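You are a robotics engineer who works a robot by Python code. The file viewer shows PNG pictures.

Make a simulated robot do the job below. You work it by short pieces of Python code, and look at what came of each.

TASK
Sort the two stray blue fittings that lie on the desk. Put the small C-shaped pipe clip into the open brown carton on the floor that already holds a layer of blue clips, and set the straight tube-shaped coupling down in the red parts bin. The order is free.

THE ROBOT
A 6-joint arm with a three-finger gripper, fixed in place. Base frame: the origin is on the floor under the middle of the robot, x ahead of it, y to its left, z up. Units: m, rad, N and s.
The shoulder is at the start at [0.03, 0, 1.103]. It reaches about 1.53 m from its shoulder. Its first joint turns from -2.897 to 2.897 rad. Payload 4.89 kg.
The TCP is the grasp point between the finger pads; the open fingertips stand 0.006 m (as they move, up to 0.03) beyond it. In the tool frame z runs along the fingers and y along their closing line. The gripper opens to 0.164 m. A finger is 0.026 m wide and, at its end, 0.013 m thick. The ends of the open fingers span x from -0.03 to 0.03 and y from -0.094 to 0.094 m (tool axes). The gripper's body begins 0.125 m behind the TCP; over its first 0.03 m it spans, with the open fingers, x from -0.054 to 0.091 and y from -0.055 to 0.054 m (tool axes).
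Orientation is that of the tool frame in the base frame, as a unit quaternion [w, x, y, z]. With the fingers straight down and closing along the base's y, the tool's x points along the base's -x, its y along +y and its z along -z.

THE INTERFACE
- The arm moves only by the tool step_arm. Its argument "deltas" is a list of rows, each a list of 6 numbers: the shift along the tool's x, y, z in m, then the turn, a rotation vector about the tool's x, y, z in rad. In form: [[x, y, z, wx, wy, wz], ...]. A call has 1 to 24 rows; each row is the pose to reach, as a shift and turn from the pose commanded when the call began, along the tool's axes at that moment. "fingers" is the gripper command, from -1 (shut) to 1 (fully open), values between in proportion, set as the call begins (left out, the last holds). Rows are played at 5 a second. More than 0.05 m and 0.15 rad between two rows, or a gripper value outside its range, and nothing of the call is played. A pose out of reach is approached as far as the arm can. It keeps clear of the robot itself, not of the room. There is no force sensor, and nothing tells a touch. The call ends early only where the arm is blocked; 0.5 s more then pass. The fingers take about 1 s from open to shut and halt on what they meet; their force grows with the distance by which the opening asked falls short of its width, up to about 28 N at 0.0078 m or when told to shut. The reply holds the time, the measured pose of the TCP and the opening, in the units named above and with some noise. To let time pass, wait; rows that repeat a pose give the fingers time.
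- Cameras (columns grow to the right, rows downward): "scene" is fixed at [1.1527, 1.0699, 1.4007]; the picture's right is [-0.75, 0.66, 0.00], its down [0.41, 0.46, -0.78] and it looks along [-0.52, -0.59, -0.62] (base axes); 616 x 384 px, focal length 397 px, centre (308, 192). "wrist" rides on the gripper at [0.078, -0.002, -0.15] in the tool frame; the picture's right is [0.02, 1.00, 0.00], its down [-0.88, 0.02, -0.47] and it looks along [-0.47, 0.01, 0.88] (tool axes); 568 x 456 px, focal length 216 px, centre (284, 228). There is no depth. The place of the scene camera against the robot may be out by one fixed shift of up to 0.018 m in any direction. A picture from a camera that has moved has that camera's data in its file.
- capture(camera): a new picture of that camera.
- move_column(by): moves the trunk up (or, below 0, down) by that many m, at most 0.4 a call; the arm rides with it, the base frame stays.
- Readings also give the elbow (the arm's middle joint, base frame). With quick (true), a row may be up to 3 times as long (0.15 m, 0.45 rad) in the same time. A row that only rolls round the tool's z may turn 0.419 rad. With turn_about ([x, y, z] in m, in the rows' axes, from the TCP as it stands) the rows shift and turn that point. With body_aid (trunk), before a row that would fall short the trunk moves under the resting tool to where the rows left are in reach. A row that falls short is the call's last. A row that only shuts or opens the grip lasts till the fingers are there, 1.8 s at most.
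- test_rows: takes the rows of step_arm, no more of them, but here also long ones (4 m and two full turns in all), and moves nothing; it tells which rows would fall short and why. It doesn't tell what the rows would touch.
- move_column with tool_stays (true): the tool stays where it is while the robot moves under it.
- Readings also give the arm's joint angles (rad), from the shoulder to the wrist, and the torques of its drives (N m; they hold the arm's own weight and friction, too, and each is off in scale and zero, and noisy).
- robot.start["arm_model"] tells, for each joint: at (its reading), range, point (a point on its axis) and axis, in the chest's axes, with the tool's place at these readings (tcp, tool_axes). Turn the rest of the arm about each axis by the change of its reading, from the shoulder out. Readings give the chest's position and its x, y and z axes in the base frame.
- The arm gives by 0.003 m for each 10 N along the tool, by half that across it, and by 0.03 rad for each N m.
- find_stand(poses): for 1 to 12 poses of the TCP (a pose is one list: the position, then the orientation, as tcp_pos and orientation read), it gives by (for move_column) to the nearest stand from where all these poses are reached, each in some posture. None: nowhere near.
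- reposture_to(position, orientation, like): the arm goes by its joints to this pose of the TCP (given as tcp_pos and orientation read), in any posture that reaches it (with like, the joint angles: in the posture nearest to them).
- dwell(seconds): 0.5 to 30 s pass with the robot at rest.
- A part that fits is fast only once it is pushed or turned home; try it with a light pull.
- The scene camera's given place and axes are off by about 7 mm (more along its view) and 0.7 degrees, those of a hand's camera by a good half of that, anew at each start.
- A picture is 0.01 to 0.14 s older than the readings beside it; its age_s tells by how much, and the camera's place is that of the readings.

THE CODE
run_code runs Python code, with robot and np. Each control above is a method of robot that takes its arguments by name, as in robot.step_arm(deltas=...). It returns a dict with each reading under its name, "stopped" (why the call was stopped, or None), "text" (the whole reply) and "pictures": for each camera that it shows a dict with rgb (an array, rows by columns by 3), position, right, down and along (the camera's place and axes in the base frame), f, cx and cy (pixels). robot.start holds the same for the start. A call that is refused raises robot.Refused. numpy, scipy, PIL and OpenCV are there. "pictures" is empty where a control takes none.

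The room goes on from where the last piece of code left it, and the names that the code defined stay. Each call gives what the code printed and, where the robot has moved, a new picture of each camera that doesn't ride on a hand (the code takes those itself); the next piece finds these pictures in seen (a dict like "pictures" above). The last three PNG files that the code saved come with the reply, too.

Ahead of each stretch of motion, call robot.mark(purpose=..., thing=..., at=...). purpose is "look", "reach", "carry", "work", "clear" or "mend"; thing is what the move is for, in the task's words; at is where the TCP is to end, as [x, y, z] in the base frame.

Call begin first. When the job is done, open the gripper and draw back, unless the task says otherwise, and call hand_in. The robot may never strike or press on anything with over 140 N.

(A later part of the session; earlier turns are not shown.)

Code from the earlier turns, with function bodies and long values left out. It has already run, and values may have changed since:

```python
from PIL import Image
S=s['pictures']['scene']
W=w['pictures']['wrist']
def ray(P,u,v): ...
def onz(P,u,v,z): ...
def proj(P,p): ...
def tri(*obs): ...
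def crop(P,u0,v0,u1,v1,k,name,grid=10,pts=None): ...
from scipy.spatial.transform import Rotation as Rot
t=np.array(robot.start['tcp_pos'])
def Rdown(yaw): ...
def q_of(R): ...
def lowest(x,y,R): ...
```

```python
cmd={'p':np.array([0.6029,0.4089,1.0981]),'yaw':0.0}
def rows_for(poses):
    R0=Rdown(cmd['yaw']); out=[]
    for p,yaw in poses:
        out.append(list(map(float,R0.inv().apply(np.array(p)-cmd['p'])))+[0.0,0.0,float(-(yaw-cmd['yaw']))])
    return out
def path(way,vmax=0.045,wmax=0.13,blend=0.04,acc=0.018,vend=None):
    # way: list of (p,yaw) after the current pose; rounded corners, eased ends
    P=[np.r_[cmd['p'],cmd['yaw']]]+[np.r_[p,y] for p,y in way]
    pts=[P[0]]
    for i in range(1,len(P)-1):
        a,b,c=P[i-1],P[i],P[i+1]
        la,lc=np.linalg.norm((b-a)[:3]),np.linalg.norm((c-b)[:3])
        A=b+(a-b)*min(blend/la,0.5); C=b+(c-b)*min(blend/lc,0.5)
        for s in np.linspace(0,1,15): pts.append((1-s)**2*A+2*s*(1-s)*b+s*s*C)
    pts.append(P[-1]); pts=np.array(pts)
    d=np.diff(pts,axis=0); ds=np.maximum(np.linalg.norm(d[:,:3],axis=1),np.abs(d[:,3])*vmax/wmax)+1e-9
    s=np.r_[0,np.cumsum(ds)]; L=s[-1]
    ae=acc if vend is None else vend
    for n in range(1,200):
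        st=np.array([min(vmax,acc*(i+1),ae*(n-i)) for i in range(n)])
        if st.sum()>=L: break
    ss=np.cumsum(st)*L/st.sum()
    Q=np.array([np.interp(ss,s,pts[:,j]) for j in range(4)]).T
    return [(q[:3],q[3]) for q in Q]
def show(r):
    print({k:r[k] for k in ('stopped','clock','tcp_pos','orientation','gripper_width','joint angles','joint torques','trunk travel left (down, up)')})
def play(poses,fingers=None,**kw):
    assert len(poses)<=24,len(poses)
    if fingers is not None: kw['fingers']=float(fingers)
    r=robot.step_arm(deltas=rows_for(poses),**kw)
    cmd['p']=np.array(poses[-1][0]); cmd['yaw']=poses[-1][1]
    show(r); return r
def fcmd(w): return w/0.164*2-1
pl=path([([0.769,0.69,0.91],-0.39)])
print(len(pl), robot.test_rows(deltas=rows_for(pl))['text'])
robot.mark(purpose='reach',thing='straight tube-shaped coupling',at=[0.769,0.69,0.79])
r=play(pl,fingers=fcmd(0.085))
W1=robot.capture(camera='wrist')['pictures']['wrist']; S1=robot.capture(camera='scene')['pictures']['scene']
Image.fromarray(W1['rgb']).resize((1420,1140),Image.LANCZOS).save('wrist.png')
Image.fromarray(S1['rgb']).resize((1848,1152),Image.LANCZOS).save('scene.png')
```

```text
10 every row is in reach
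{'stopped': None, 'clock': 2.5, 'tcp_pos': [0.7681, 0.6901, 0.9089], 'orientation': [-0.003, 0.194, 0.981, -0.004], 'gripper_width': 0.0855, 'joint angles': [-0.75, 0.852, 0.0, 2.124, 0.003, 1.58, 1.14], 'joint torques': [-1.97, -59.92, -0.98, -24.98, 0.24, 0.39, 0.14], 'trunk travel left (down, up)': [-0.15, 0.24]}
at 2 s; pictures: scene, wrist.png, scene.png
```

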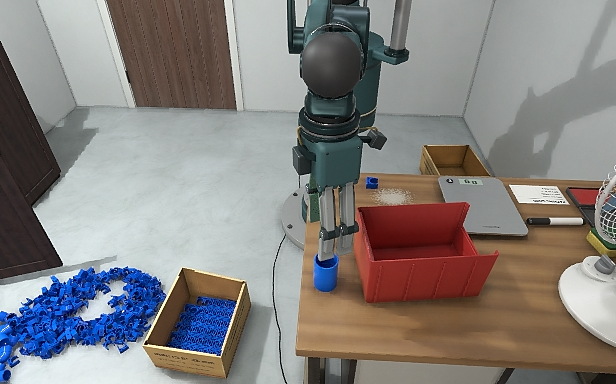

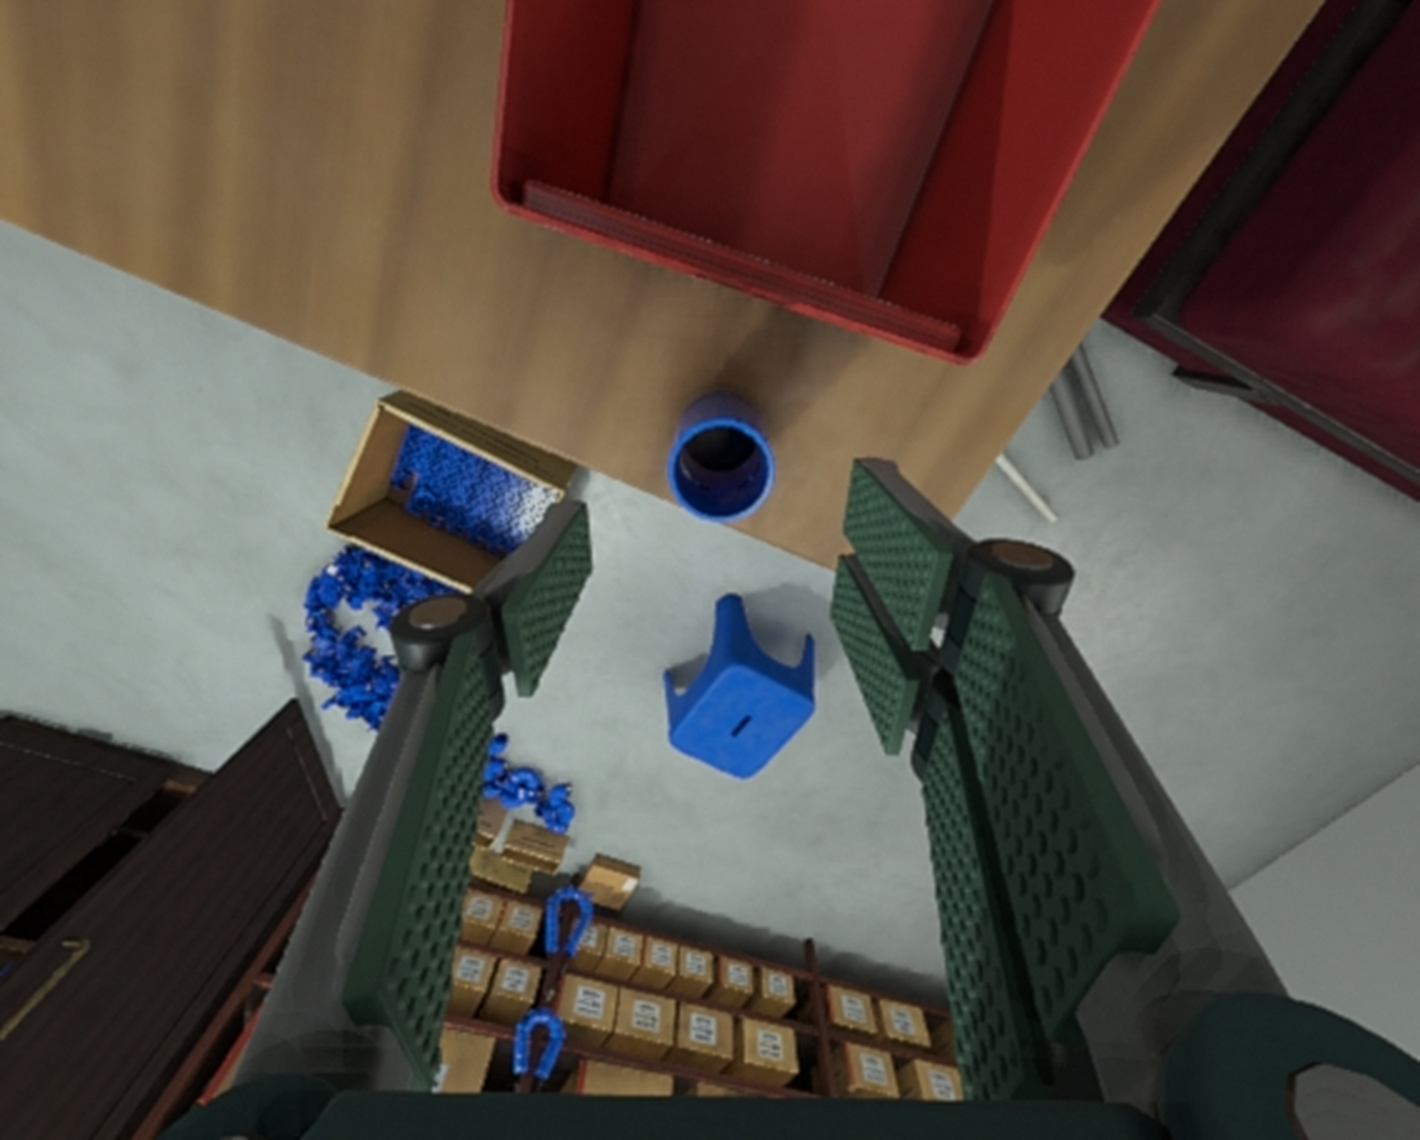

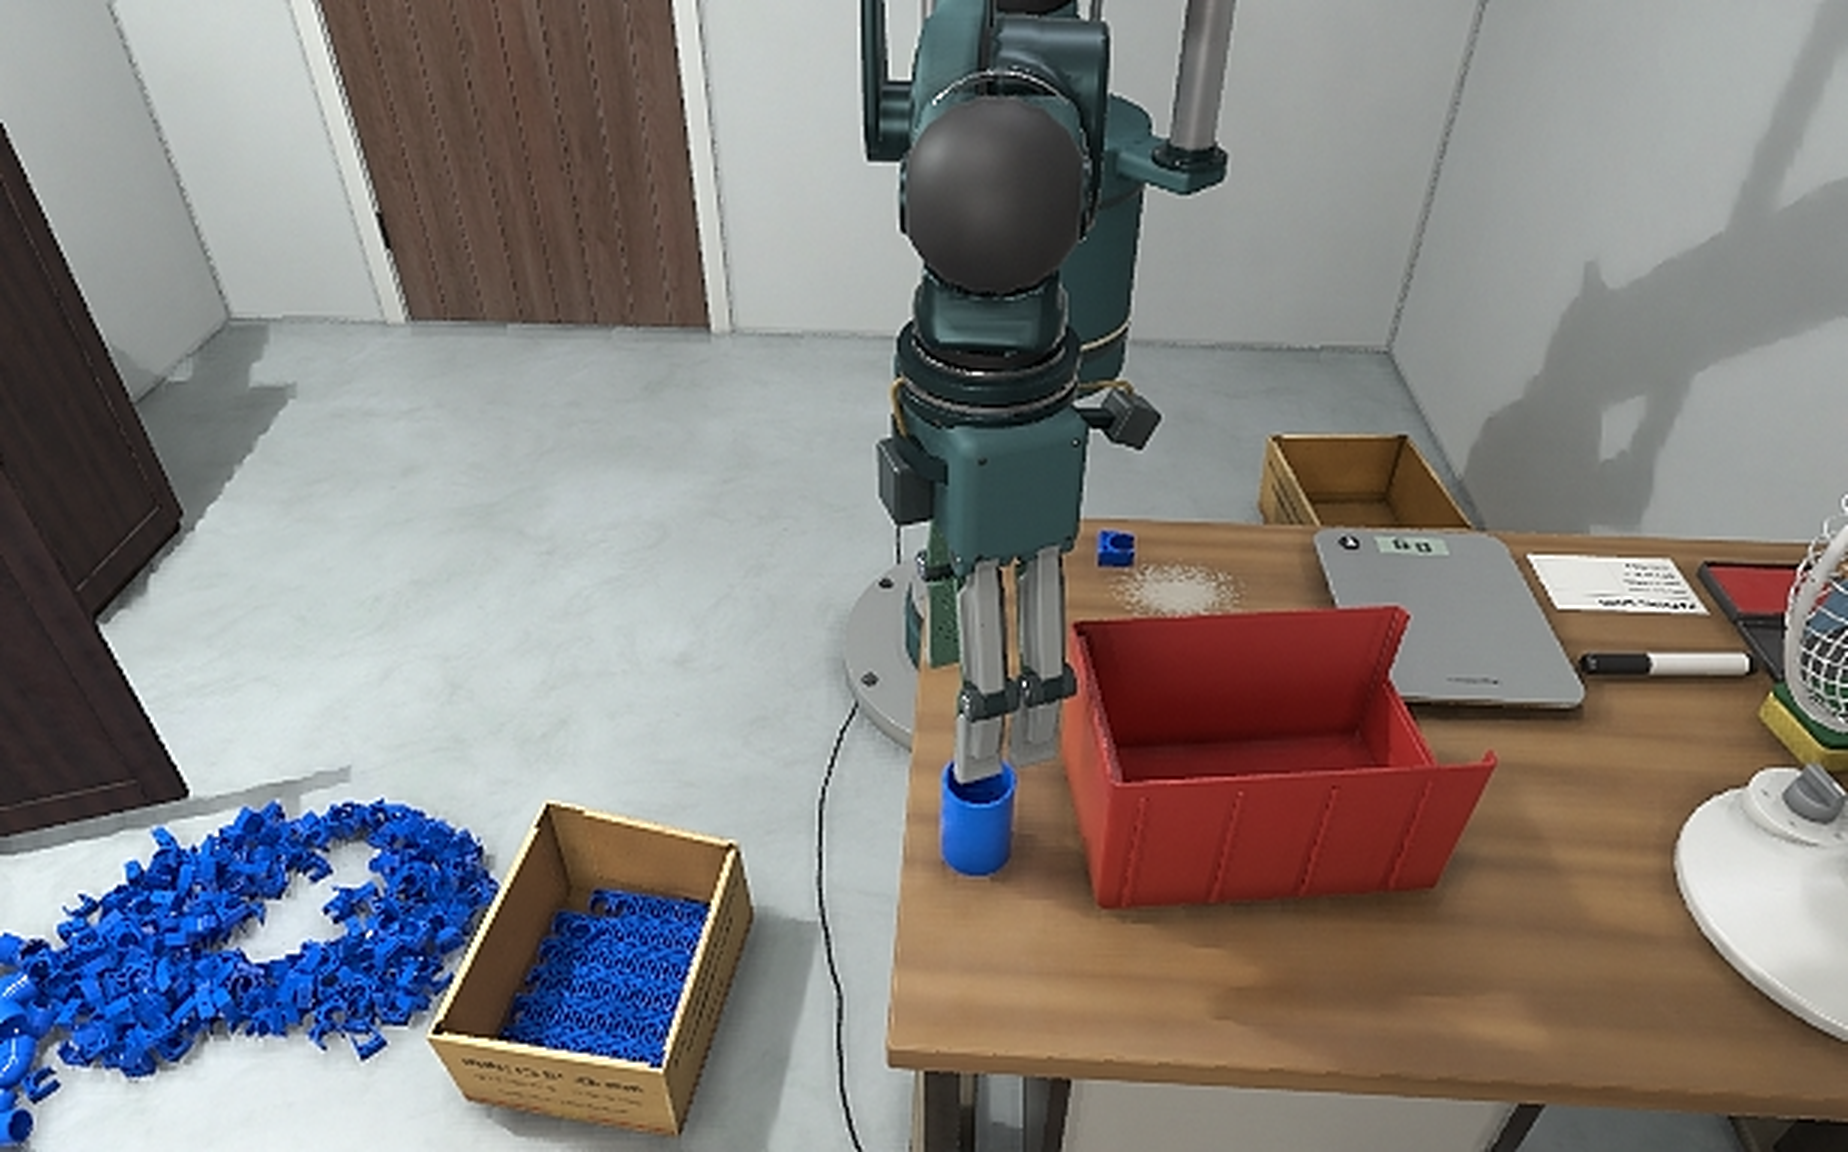

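```python
r1=r
crop(W1,190,60,400,270,6,'a.png')
crop(S1,295,195,375,300,11,'b.png')
crop(W1,120,145,250,260,9,'c.png')
```

```text
at 2 s; pictures: a.png, b.png, c.png
```

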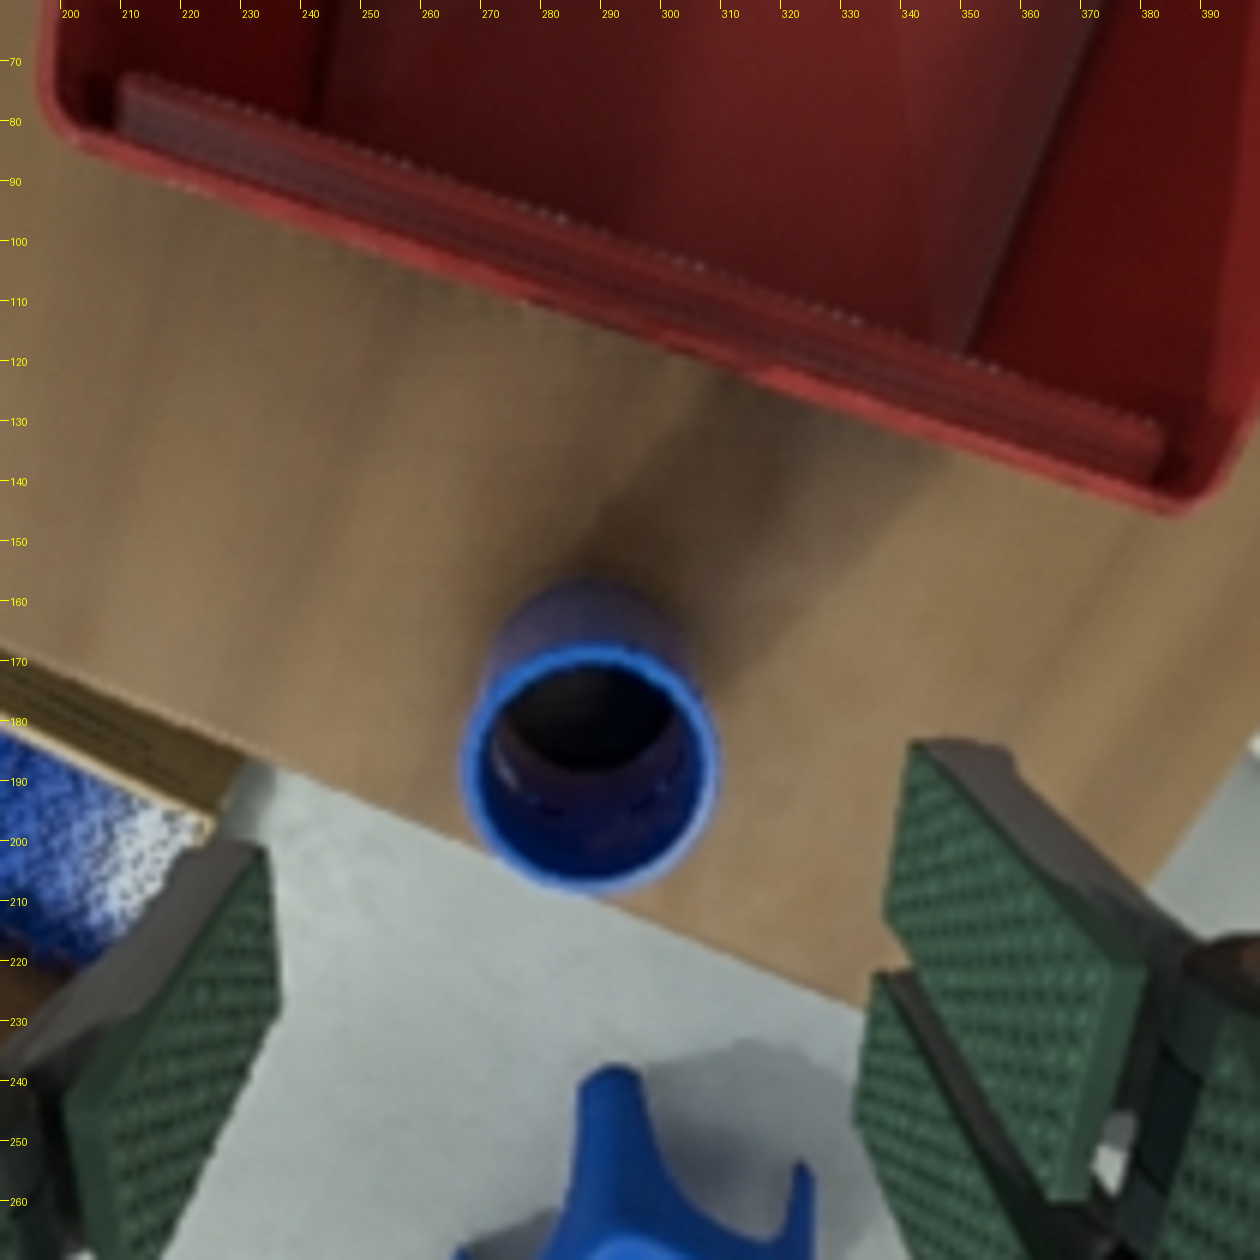

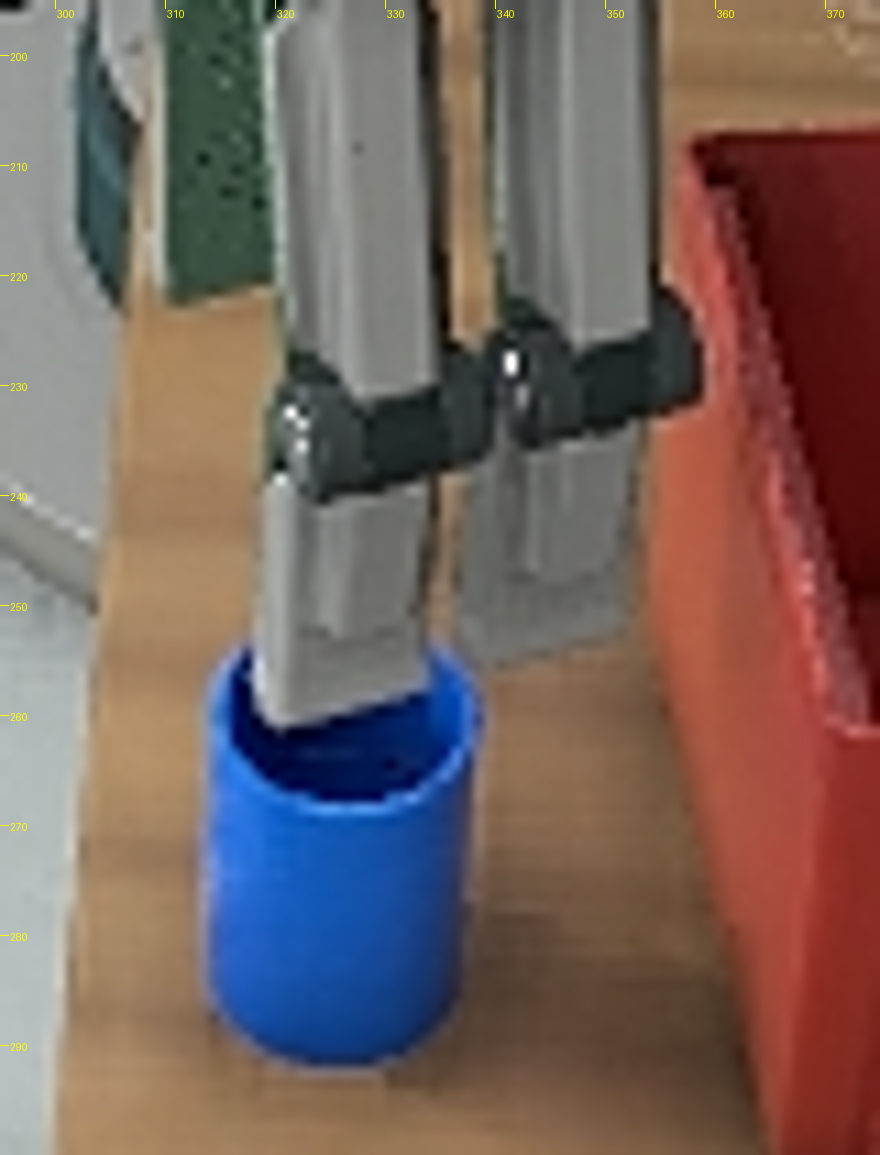

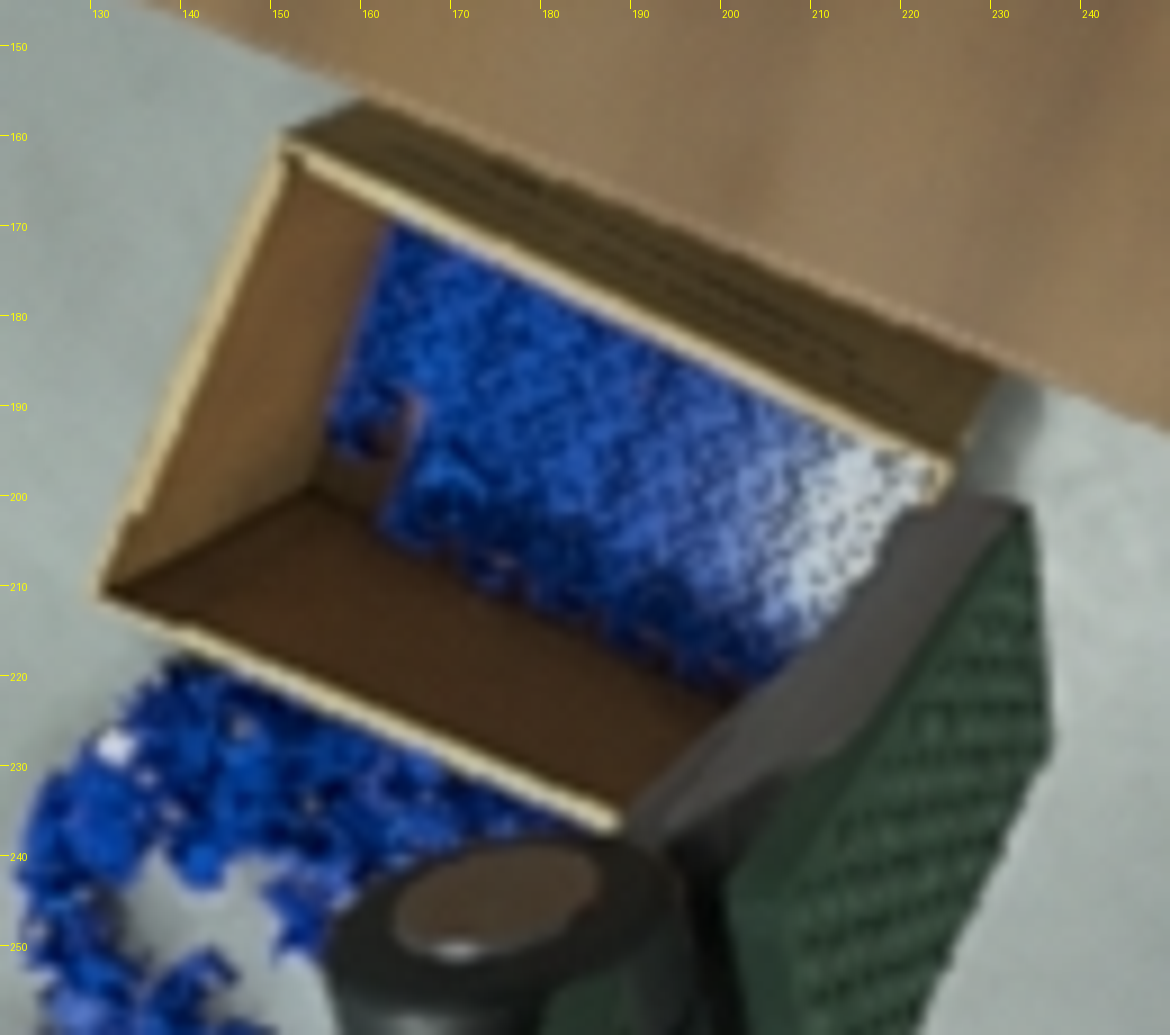

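```python
from scipy.optimize import least_squares
def toolpose(r):
    w,x,y,z=r['orientation']; return np.array(r['tcp_pos']),Rot.from_quat([x,y,z,w])
def corr(P,c):
    M=np.array([P['right'],P['down'],P['along']]).T
    M2=M@Rot.from_rotvec(c[3:6]).as_matrix()
    Q=dict(P); Q['position']=np.array(P['position'])+M@c[:3]; Q['right'],Q['down'],Q['along']=M2.T
    return Q
cams={'S':S,'W0':W,'W1':W1}
tp={'0':toolpose(robot.start),'1':toolpose(r1)}
obs={'dc':[('S',311.2,171),('W0',270.8,107.8)],
 'clipA':[('S',366,176.9),('W0',347.5,61.3)],
 'clipB':[('S',366,184),('W0',356.5,77.8)],
 'binTL':[('S',357.7,207.8),('W0',429.5,199.3),('W1',199,81.5)],
 'binNL':[('S',371,261.5),('W1',389,144.5)],
 'binFloorNR':[],
 'cpl':[('S',326.2,259.8),('W1',288.6,188)],
 'c1':[('S',182.7,267.3),('W0',187,173.7),('W1',130.3,211.3)],
 'c2':[('S',245.8,280.8),('W0',229.3,141.5),('W1',151,160)],
 'c3':[('S',222.3,357.5),('W0',273.5,192.7),('W1',226,196.5)],
 'c4':[('S',143,345.7),('W0',235.5,222)],
}
obs={k:v for k,v in obs.items() if v}
# fingertip corners: (cam, pose, tool x, sign y, extra y, opening, key z, u, v)
fob=[('S','0',-0.013,-1,0,0.1637,264.5,53.5),('S','0',0.013,-1,0,0.1637,274,51),('S','0',-0.03,1,0.012,0.1637,312,77.5),('S','0',0.03,1,0.012,0.1637,333,70),
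('W0','0',0.013,-1,0,0.1637,176,210.5),('W0','0',-0.013,-1,0,0.1637,181.7,238),('W0','0',0.03,1,0,0.1637,403.5,193),('W0','0',0.004,1,0,0.1637,394.3,226),('W0','0',-0.004,1,0,0.1637,391.5,235),('W0','0',-0.03,1,0,0.1637,383.2,261.3),
('W1','1',0.013,-1,0,0.0855,234.5,201.3),('W1','1',-0.013,-1,0,0.0855,237,228),('W1','1',0.03,1,0,0.0855,341.5,183.3),('W1','1',0.004,1,0,0.0855,337.2,212.5),('W1','1',-0.004,1,0,0.0855,335.5,221.7),('W1','1',-0.03,1,0,0.0855,332,246),
('S','1',-0.013,-1,0,0.0855,310.3,222.7),('S','1',-0.03,1,0.012,0.0855,320.7,261.2),('S','1',0.03,1,0.012,0.0855,351.7,252.3)]
def fit(verbose=True):
    names=list(obs); ws=sorted({f[5] for f in fob})
    x0=np.r_[np.zeros(12),[0.006 if w>0.16 else 0.025 for w in ws],np.concatenate([tri(*[(cams[c],u,v) for c,u,v in obs[n]])[0] for n in names])]
    def res(x,pr=False):
        C={k:corr(P,x[:6] if k=='S' else x[6:12]) for k,P in cams.items()}
        out=[x[:3]/[0.012,0.012,0.015],x[3:6]/0.01,x[6:9]/[0.003,0.003,0.005],x[9:12]/0.006,[(x[12+ws.index(0.1637)]-0.006)/0.0015]]
        o=12+len(ws)
        for i,n in enumerate(names):
            for c,u,v in obs[n]:
                e=proj(C[c],x[o+3*i:o+3*i+3])-[u,v]; out.append(e/0.6)
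                if pr: print(n,c,e.round(1),x[o+3*i:o+3*i+3].round(4))
        for c,k,tx,sy,ey,w,u,v in fob:
            p,R=tp[k]; e=proj(C[c],p+R.apply([tx,sy*(w/2+ey),x[12+ws.index(w)]]))-[u,v]; out.append(e/1.0)
            if pr: print('f',c,k,e.round(1))
        return np.concatenate(out)
    sol=least_squares(res,x0,x_scale=0.01); x=sol.x
    if verbose: res(x,True)
    print('scene',x[:6].round(4),'wrist',x[6:12].round(4),'tips',dict(zip(ws,x[12:12+len(ws)].round(4))))
    return x[:6],x[6:12],{n:x[12+len(ws)+3*i:15+len(ws)+3*i] for i,n in enumerate(names)}
cs,cw,pts=fit()
Sc,W0c,W1c=corr(S,cs),corr(W,cw),corr(W1,cw)
zc=pts['cpl'][2]
print('dia',np.linalg.norm(onz(W1c,267.2,188,zc)-onz(W1c,310,188,zc)),np.linalg.norm(onz(Sc,313.8,259.8,zc)-onz(Sc,338.7,259.8,zc)))
for z in (0.73,0.735,0.74,0.745):
    print(z,np.linalg.norm(onz(Sc,325.3,291.7,z)[:2]-pts['cpl'][:2]),np.linalg.norm(onz(W1c,287.7,156.3,z)[:2]-pts['cpl'][:2]),
      'edge',[onz(P,u,v,z)[:2]@np.array([0.7096,-0.7046]) for P,u,v in [(Sc,303.8,250),(W1c,235,187.3),(W0c,330.5,179)]])
```

```text
dc S [0.2 0. ] [0.5177 0.3771 0.7465]
dc W0 [-0.1  0.1] [0.5177 0.3771 0.7465]
clipA S [-0.4  0.1] [0.4424 0.5144 0.7636]
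clipA W0 [ 0.2 -0.1] [0.4424 0.5144 0.7636]
clipB S [-0.5  0.1] [0.4658 0.5351 0.7626]
clipB W0 [ 0.2 -0.2] [0.4658 0.5351 0.7626]
binTL S [-0.6 -0.6] [0.6546 0.668  0.8733]
binTL W0 [ 0.1 -0.5] [0.6546 0.668  0.8733]
binTL W1 [0.2 0. ] [0.6546 0.668  0.8733]
binNL S [ 0.7 -0. ] [0.7425 0.7844 0.8712]
binNL W1 [-0.1  0.2] [0.7425 0.7844 0.8712]
cpl S [0.3 0.1] [0.764  0.6936 0.8159]
cpl W1 [-0.1  0.1] [0.764  0.6936 0.8159]
c1 S [ 0.2 -0. ] [ 0.8065 -0.0774  0.1644]
c1 W0 [-0.3  0.2] [ 0.8065 -0.0774  0.1644]
c1 W1 [ 0.2 -0.1] [ 0.8065 -0.0774  0.1644]
c2 S [0.3 0.1] [0.6521 0.1462 0.1579]
c2 W0 [-0.4  0.4] [0.6521 0.1462 0.1579]
c2 W1 [ 0.  -0.1] [0.6521 0.1462 0.1579]
c3 S [-0.3  0. ] [0.8952 0.3578 0.1584]
c3 W0 [0.4 0.1] [0.8952 0.3578 0.1584]
c3 W1 [-0.3 -0.3] [0.8952 0.3578 0.1584]
c4 S [0.1 0. ] [1.0726 0.1424 0.1575]
c4 W0 [-0.1  0.1] [1.0726 0.1424 0.1575]
f S 0 [ 0.7 -0.4]
f S 0 [ 0.3 -0.5]
f S 0 [-0.3  0.3]
f S 0 [0.2 0.2]
f W0 0 [-1.1 -1.7]
f W0 0 [0.3 1.3]
f W0 0 [ 0.5 -0.8]
f W0 0 [-0.2 -0.9]
f W0 0 [-0.1 -0.7]
f W0 0 [0.1 0.1]
f W1 1 [ 1.3 -0.4]
f W1 1 [1.1 0.3]
f W1 1 [-0.5  0.7]
f W1 1 [-0.8  1.1]
f W1 1 [-0.4  0.2]
f W1 1 [-0.8  0.9]
f S 1 [0.1 0.1]
f S 1 [-0.8  0.1]
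f S 1 [-0.2  0.5]
scene [ 0.0038 -0.0086  0.006   0.0009  0.0013  0.0013] wrist [-0.0012 -0.003   0.0092  0.0031 -0.0013 -0.0066] tips {0.0855: np.float64(0.0277), 0.1637: np.float64(0.005)}
dia 0.04803246341771779 0.04889879015165603
0.73 0.010258717819010964 0.020254131501508482 edge [np.float64(0.10525924814227192), np.float64(0.11010339520934148), np.float64(0.10469817329622483)]
0.735 0.014120273724833383 0.021078059548603884 edge [np.float64(0.10493003730508726), np.float64(0.10819330349229576), np.float64(0.10452604767323471)]
0.74 0.01798236131839061 0.02190199838553514 edge [np.float64(0.10460082646790272), np.float64(0.10628321177525009), np.float64(0.10435392205024448)]
0.745 0.021844698598352894 0.02272594683873207 edge [np.float64(0.10427161563071806), np.float64(0.10437312005820426), np.float64(0.10418179642725431)]
at 2 s; pictures: none, as the robot has not moved
```

```python
robot.mark(purpose='reach',thing='straight tube-shaped coupling',at=[0.7645,0.6935,0.803])
r=play(path([([0.7645,0.6935,0.85],-0.39),([0.7645,0.6935,0.803],-0.39)],vmax=0.035,vend=0.01))
assert r['stopped'] is None
r=play([(cmd['p'],cmd['yaw'])],fingers=-1); r2=r
W2=robot.capture(camera='wrist')['pictures']['wrist']; S2=robot.capture(camera='scene')['pictures']['scene']
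Image.fromarray(W2['rgb']).resize((1136,912),Image.LANCZOS).save('wrist.png')
crop(S2,270,170,400,310,8,'b.png')
```

```text
{'stopped': None, 'clock': 4.0, 'tcp_pos': [0.7634, 0.6932, 0.8027], 'orientation': [-0.004, 0.192, 0.981, 0.0], 'gripper_width': 0.0855, 'joint angles': [-0.756, 0.958, 0.0, 2.251, 0.003, 1.573, 1.145], 'joint torques': [-1.49, -60.04, 1.45, -21.81, 0.2, 0.16, 0.16], 'trunk travel left (down, up)': [-0.15, 0.24]}
{'stopped': None, 'clock': 5.4, 'tcp_pos': [0.7632, 0.6932, 0.8022], 'orientation': [-0.004, 0.192, 0.981, 0.0], 'gripper_width': 0.0473, 'joint angles': [-0.756, 0.958, 0.0, 2.251, 0.003, 1.573, 1.145], 'joint torques': [-2.49, -61.15, 0.79, -23.25, 0.08, 0.26, 0.09], 'trunk travel left (down, up)': [-0.15, 0.24]}
at 5 s; pictures: scene, wrist.png, b.png
```

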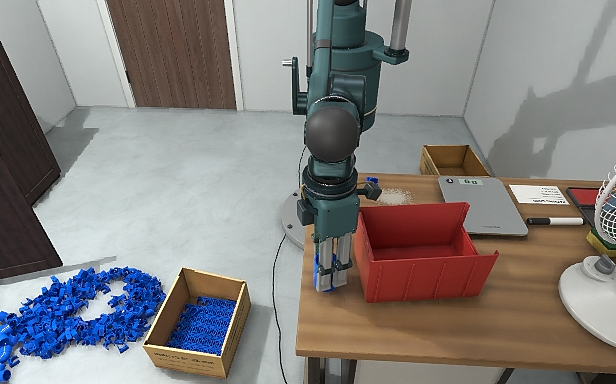

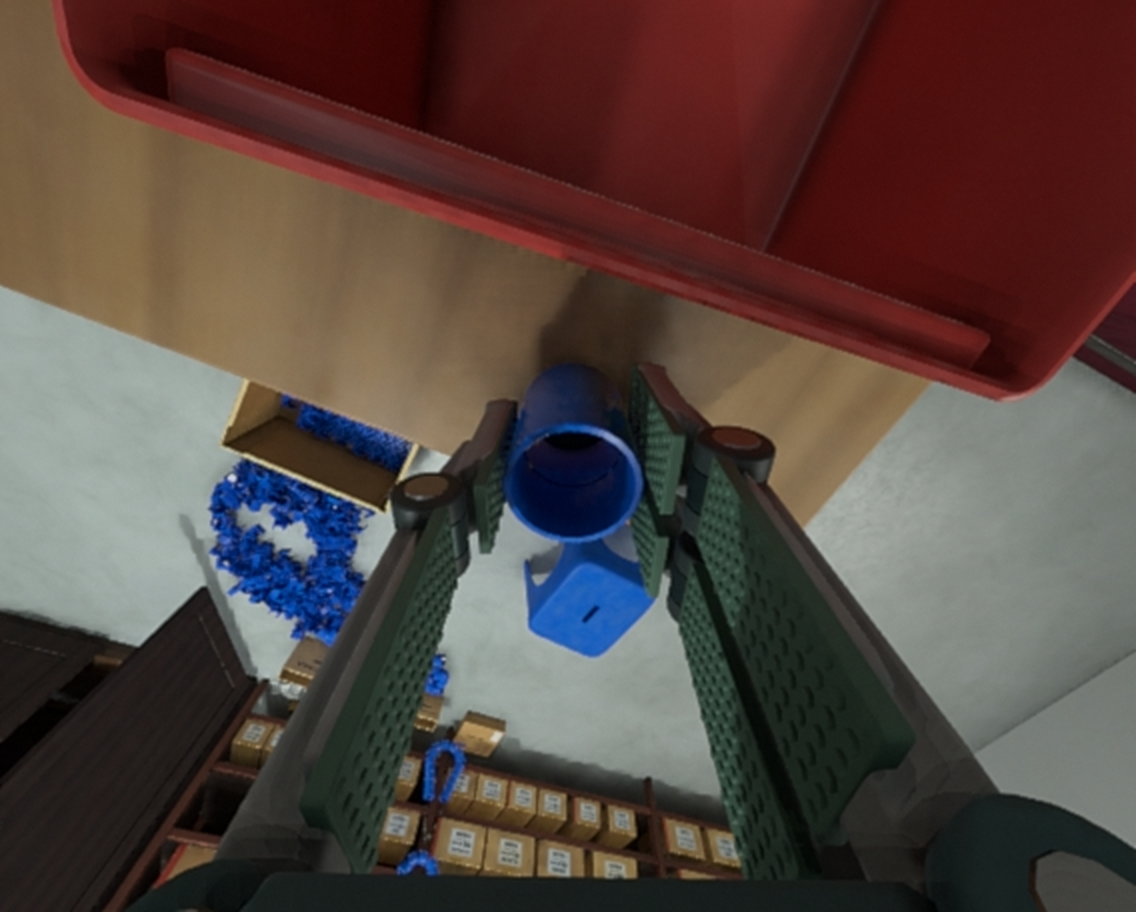

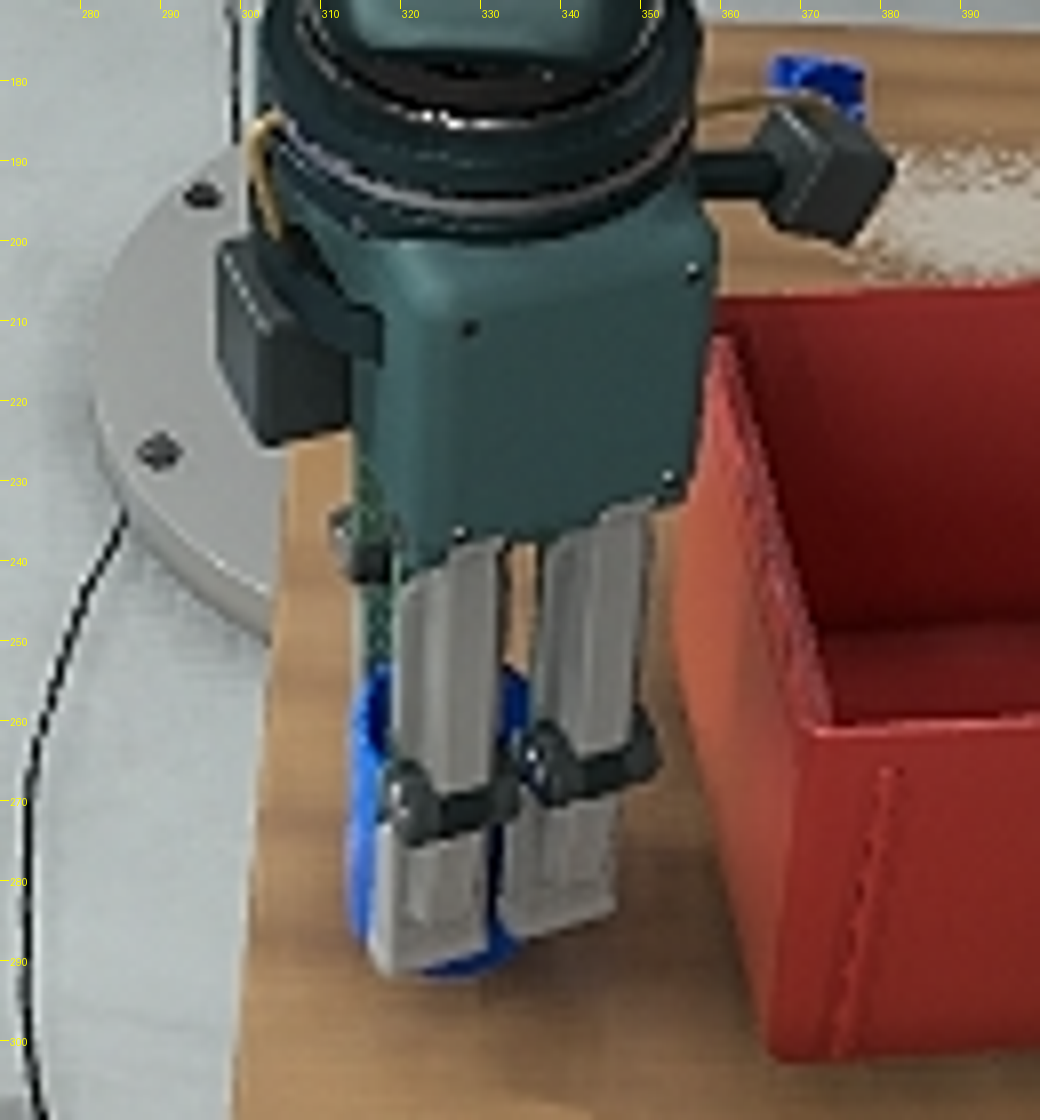

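```python
pl=path([([0.7645,0.6935,0.965],-0.25),([0.607,0.796,0.965],0.68),([0.607,0.796,0.88],0.74),([0.607,0.796,0.8065],0.74)],vend=0.008)
print(len(pl),robot.test_rows(deltas=rows_for(pl))['text'])
robot.mark(purpose='carry',thing='straight tube-shaped coupling',at=[0.607,0.796,0.8065])
r=play(pl); r3=r
W3=robot.capture(camera='wrist')['pictures']['wrist']; S3=robot.capture(camera='scene')['pictures']['scene']
Image.fromarray(W3['rgb']).resize((1136,912),Image.LANCZOS).save('wrist.png')
crop(S3,340,150,510,315,7,'b.png')
```

```text
17 every row is in reach
{'stopped': None, 'clock': 9.2, 'tcp_pos': [0.6072, 0.7954, 0.8068], 'orientation': [0.0, -0.359, 0.933, 0.0], 'gripper_width': 0.0473, 'joint angles': [-0.944, 0.918, 0.0, 2.288, 0.0, 1.571, 0.208], 'joint torques': [-1.12, -60.64, 0.19, -22.38, 0.24, 0.07, 0.11], 'trunk travel left (down, up)': [-0.15, 0.24]}
at 9 s; pictures: scene, wrist.png, b.png
```

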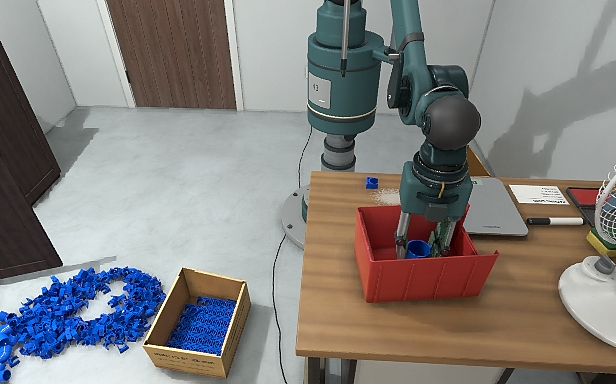

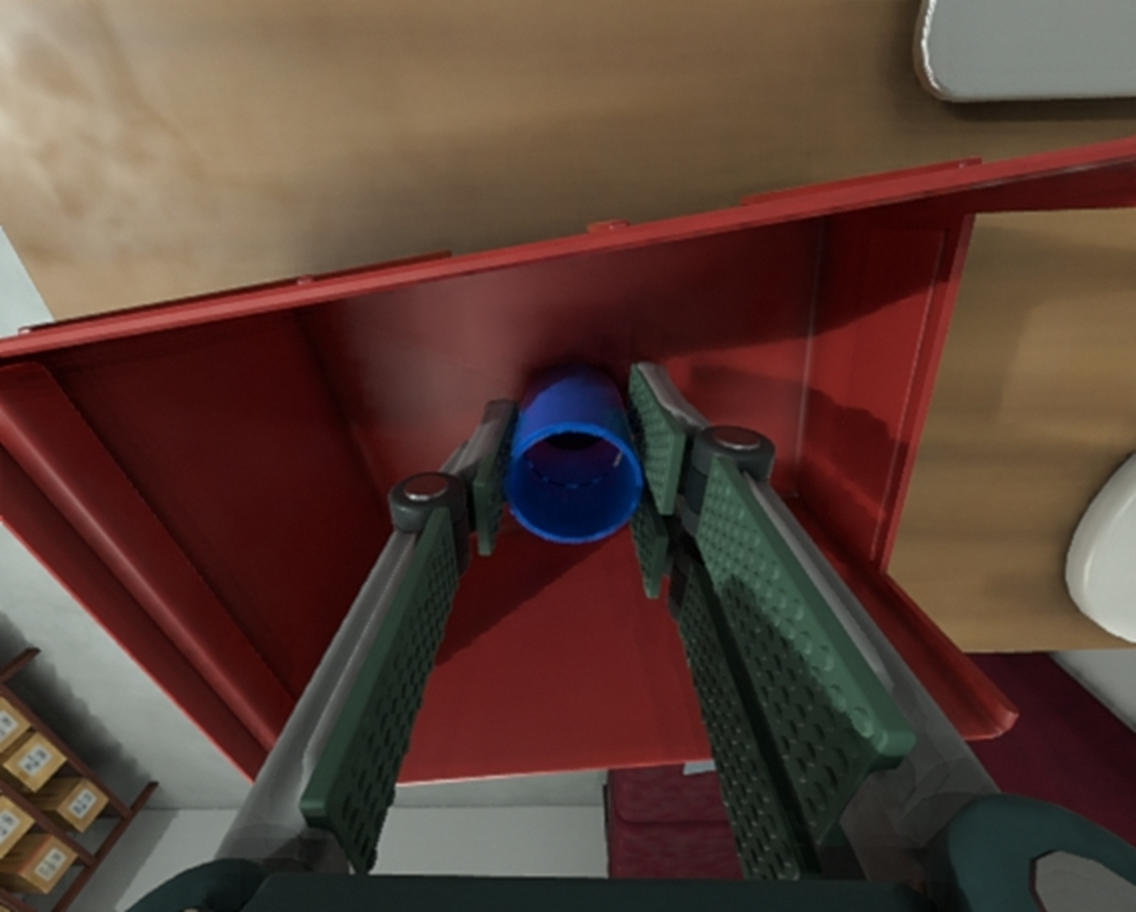

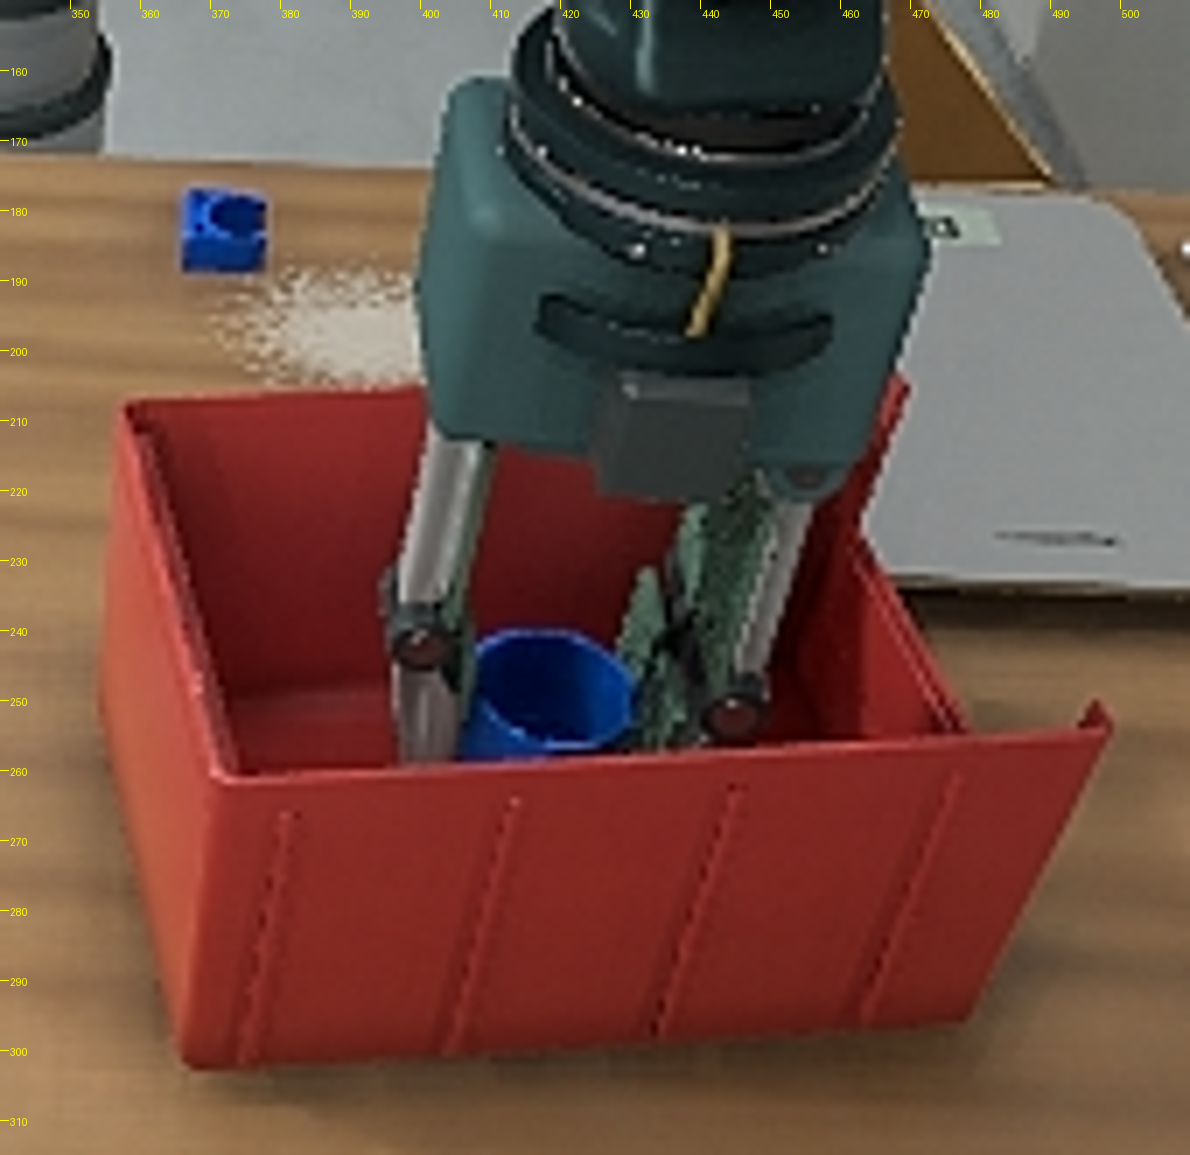

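```python
W3c=corr(W3,cw)
crop(W3,370,90,520,300,5,'a.png')
print('floor corner',tri((W0c,529,139.5),(W3c,398.5,248.5)))
zc=0.7635
for P,l in [(W0c,[(346.7,61.5),(356,78.5),(373,61),(366,47)]),(Sc,[(366,176.7),(366,184),(378,184),(377.5,177.3)])]:
    c=np.array([onz(P,u,v,zc)[:2] for u,v in l]); print(c.round(4),c.mean(0), np.degrees(np.arctan2(*(c[1]-c[0])[::-1])), np.degrees(np.arctan2(*((c[2]+c[3]-c[0]-c[1]))[::-1])))
print('pile',onz(W0c,397,62,0.747),onz(Sc,393,198,0.747))
crop(W,335,35,390,90,20,'c.png',grid=5)
```

```text
floor corner (array([0.56345858, 0.95693097, 0.71466993]), [array([ 0.6, -0.6]), array([-1.2,  0.5])])
[[0.443  0.5128]
 [0.4673 0.5338]
 [0.4411 0.5591]
 [0.4222 0.5428]] [0.44339793 0.53711879] 40.68769488700614 130.35271805260243
[[0.4406 0.5143]
 [0.4654 0.5365]
 [0.4415 0.5578]
 [0.4192 0.537 ]] [0.44164944 0.53639088] 41.76764859134035 135.77120244308065
pile [0.43858648 0.60855927 0.747     ] [0.44070603 0.61057231 0.747     ]
at 9 s; pictures: a.png, c.png
```

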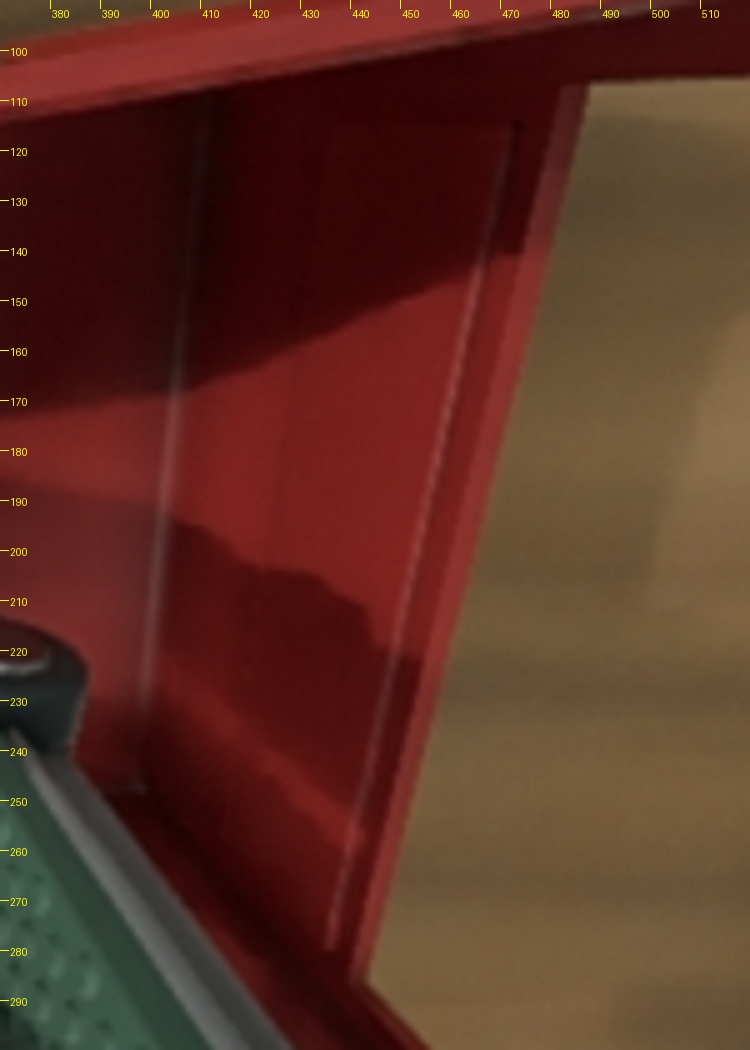

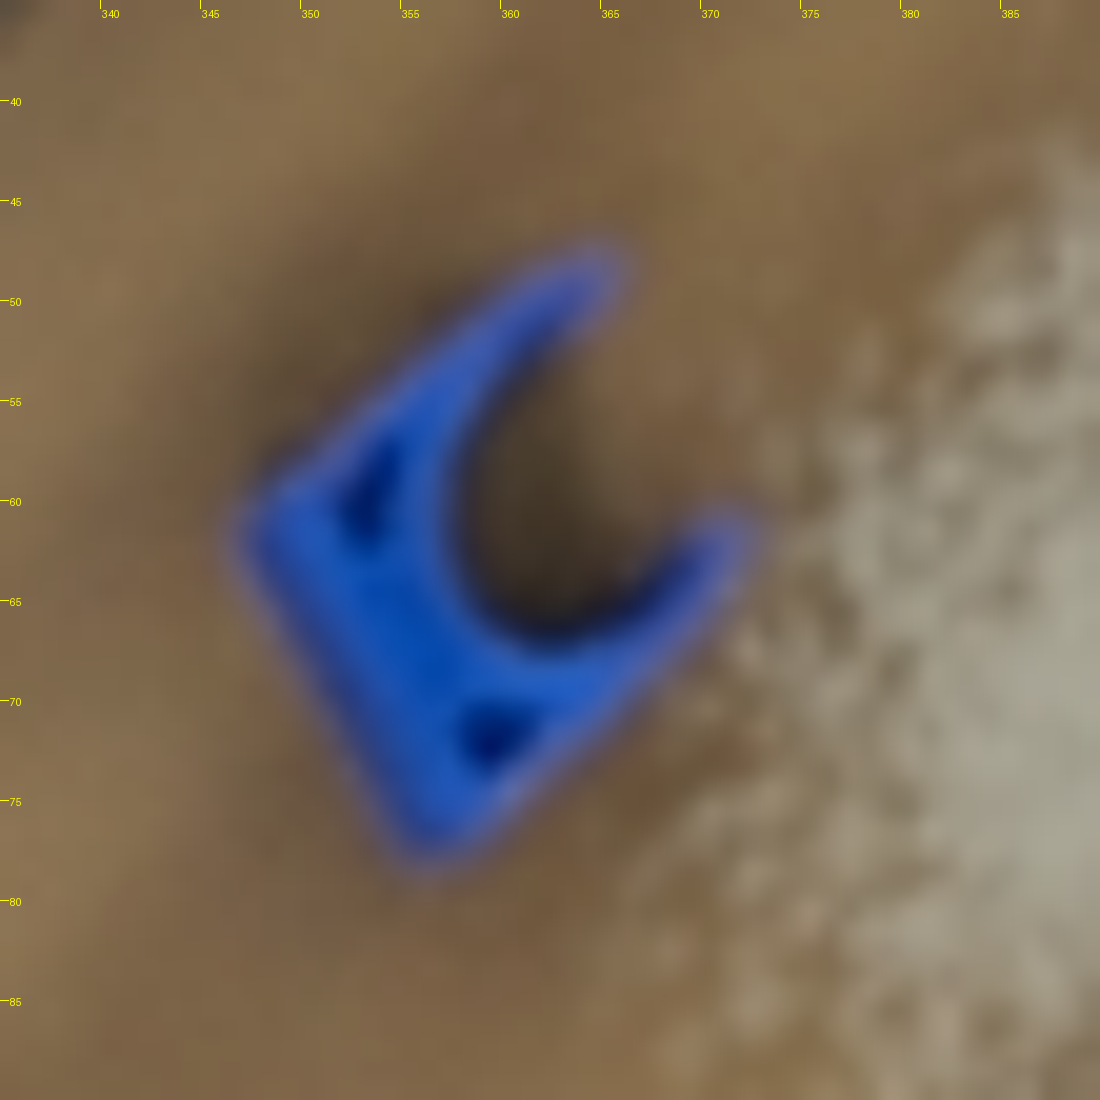

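```python
robot.mark(purpose='clear',thing='straight tube-shaped coupling',at=[0.607,0.796,0.92])
p=np.array([0.607,0.796,0.8045])
r=play([(p,0.74)]*4,fingers=fcmd(0.07))
assert r['gripper_width']>0.062
pl=path([([0.607,0.796,0.90],0.74),([0.607,0.796,0.95],0.85),([0.50,0.628,0.945],1.9),([0.4425,0.5365,0.86],2.29)],wmax=0.14)
print(len(pl),robot.test_rows(deltas=rows_for(pl))['text'])
robot.mark(purpose='reach',thing='small C-shaped pipe clip',at=[0.4425,0.5365,0.781])
r=play(pl); r4=r
W4=robot.capture(camera='wrist')['pictures']['wrist']; S4=robot.capture(camera='scene')['pictures']['scene']
Image.fromarray(W4['rgb']).resize((1136,912),Image.LANCZOS).save('wrist.png')
crop(W4,220,140,360,260,9,'a.png')
crop(S4,330,110,510,315,6,'b.png')
```

```text
{'stopped': None, 'clock': 10.0, 'tcp_pos': [0.6061, 0.7959, 0.804], 'orientation': [-0.001, -0.363, 0.932, -0.001], 'gripper_width': 0.0701, 'joint angles': [-0.944, 0.92, 0.0, 2.29, 0.0, 1.571, 0.202], 'joint torques': [-1.47, -60.01, 0.26, -21.8, 0.18, 0.24, 0.26], 'trunk travel left (down, up)': [-0.15, 0.24]}
16 every row is in reach
{'stopped': None, 'clock': 13.7, 'tcp_pos': [0.4418, 0.5356, 0.8582], 'orientation': [-0.002, 0.911, -0.412, 0.0], 'gripper_width': 0.0701, 'joint angles': [-0.918, 0.506, 0.0, 2.588, 0.0, 1.567, -1.375], 'joint torques': [-2.04, -38.68, -0.3, -16.64, -0.01, 0.12, -0.01], 'trunk travel left (down, up)': [-0.15, 0.24]}
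at 14 s; pictures: scene, wrist.png, a.png, b.png
```

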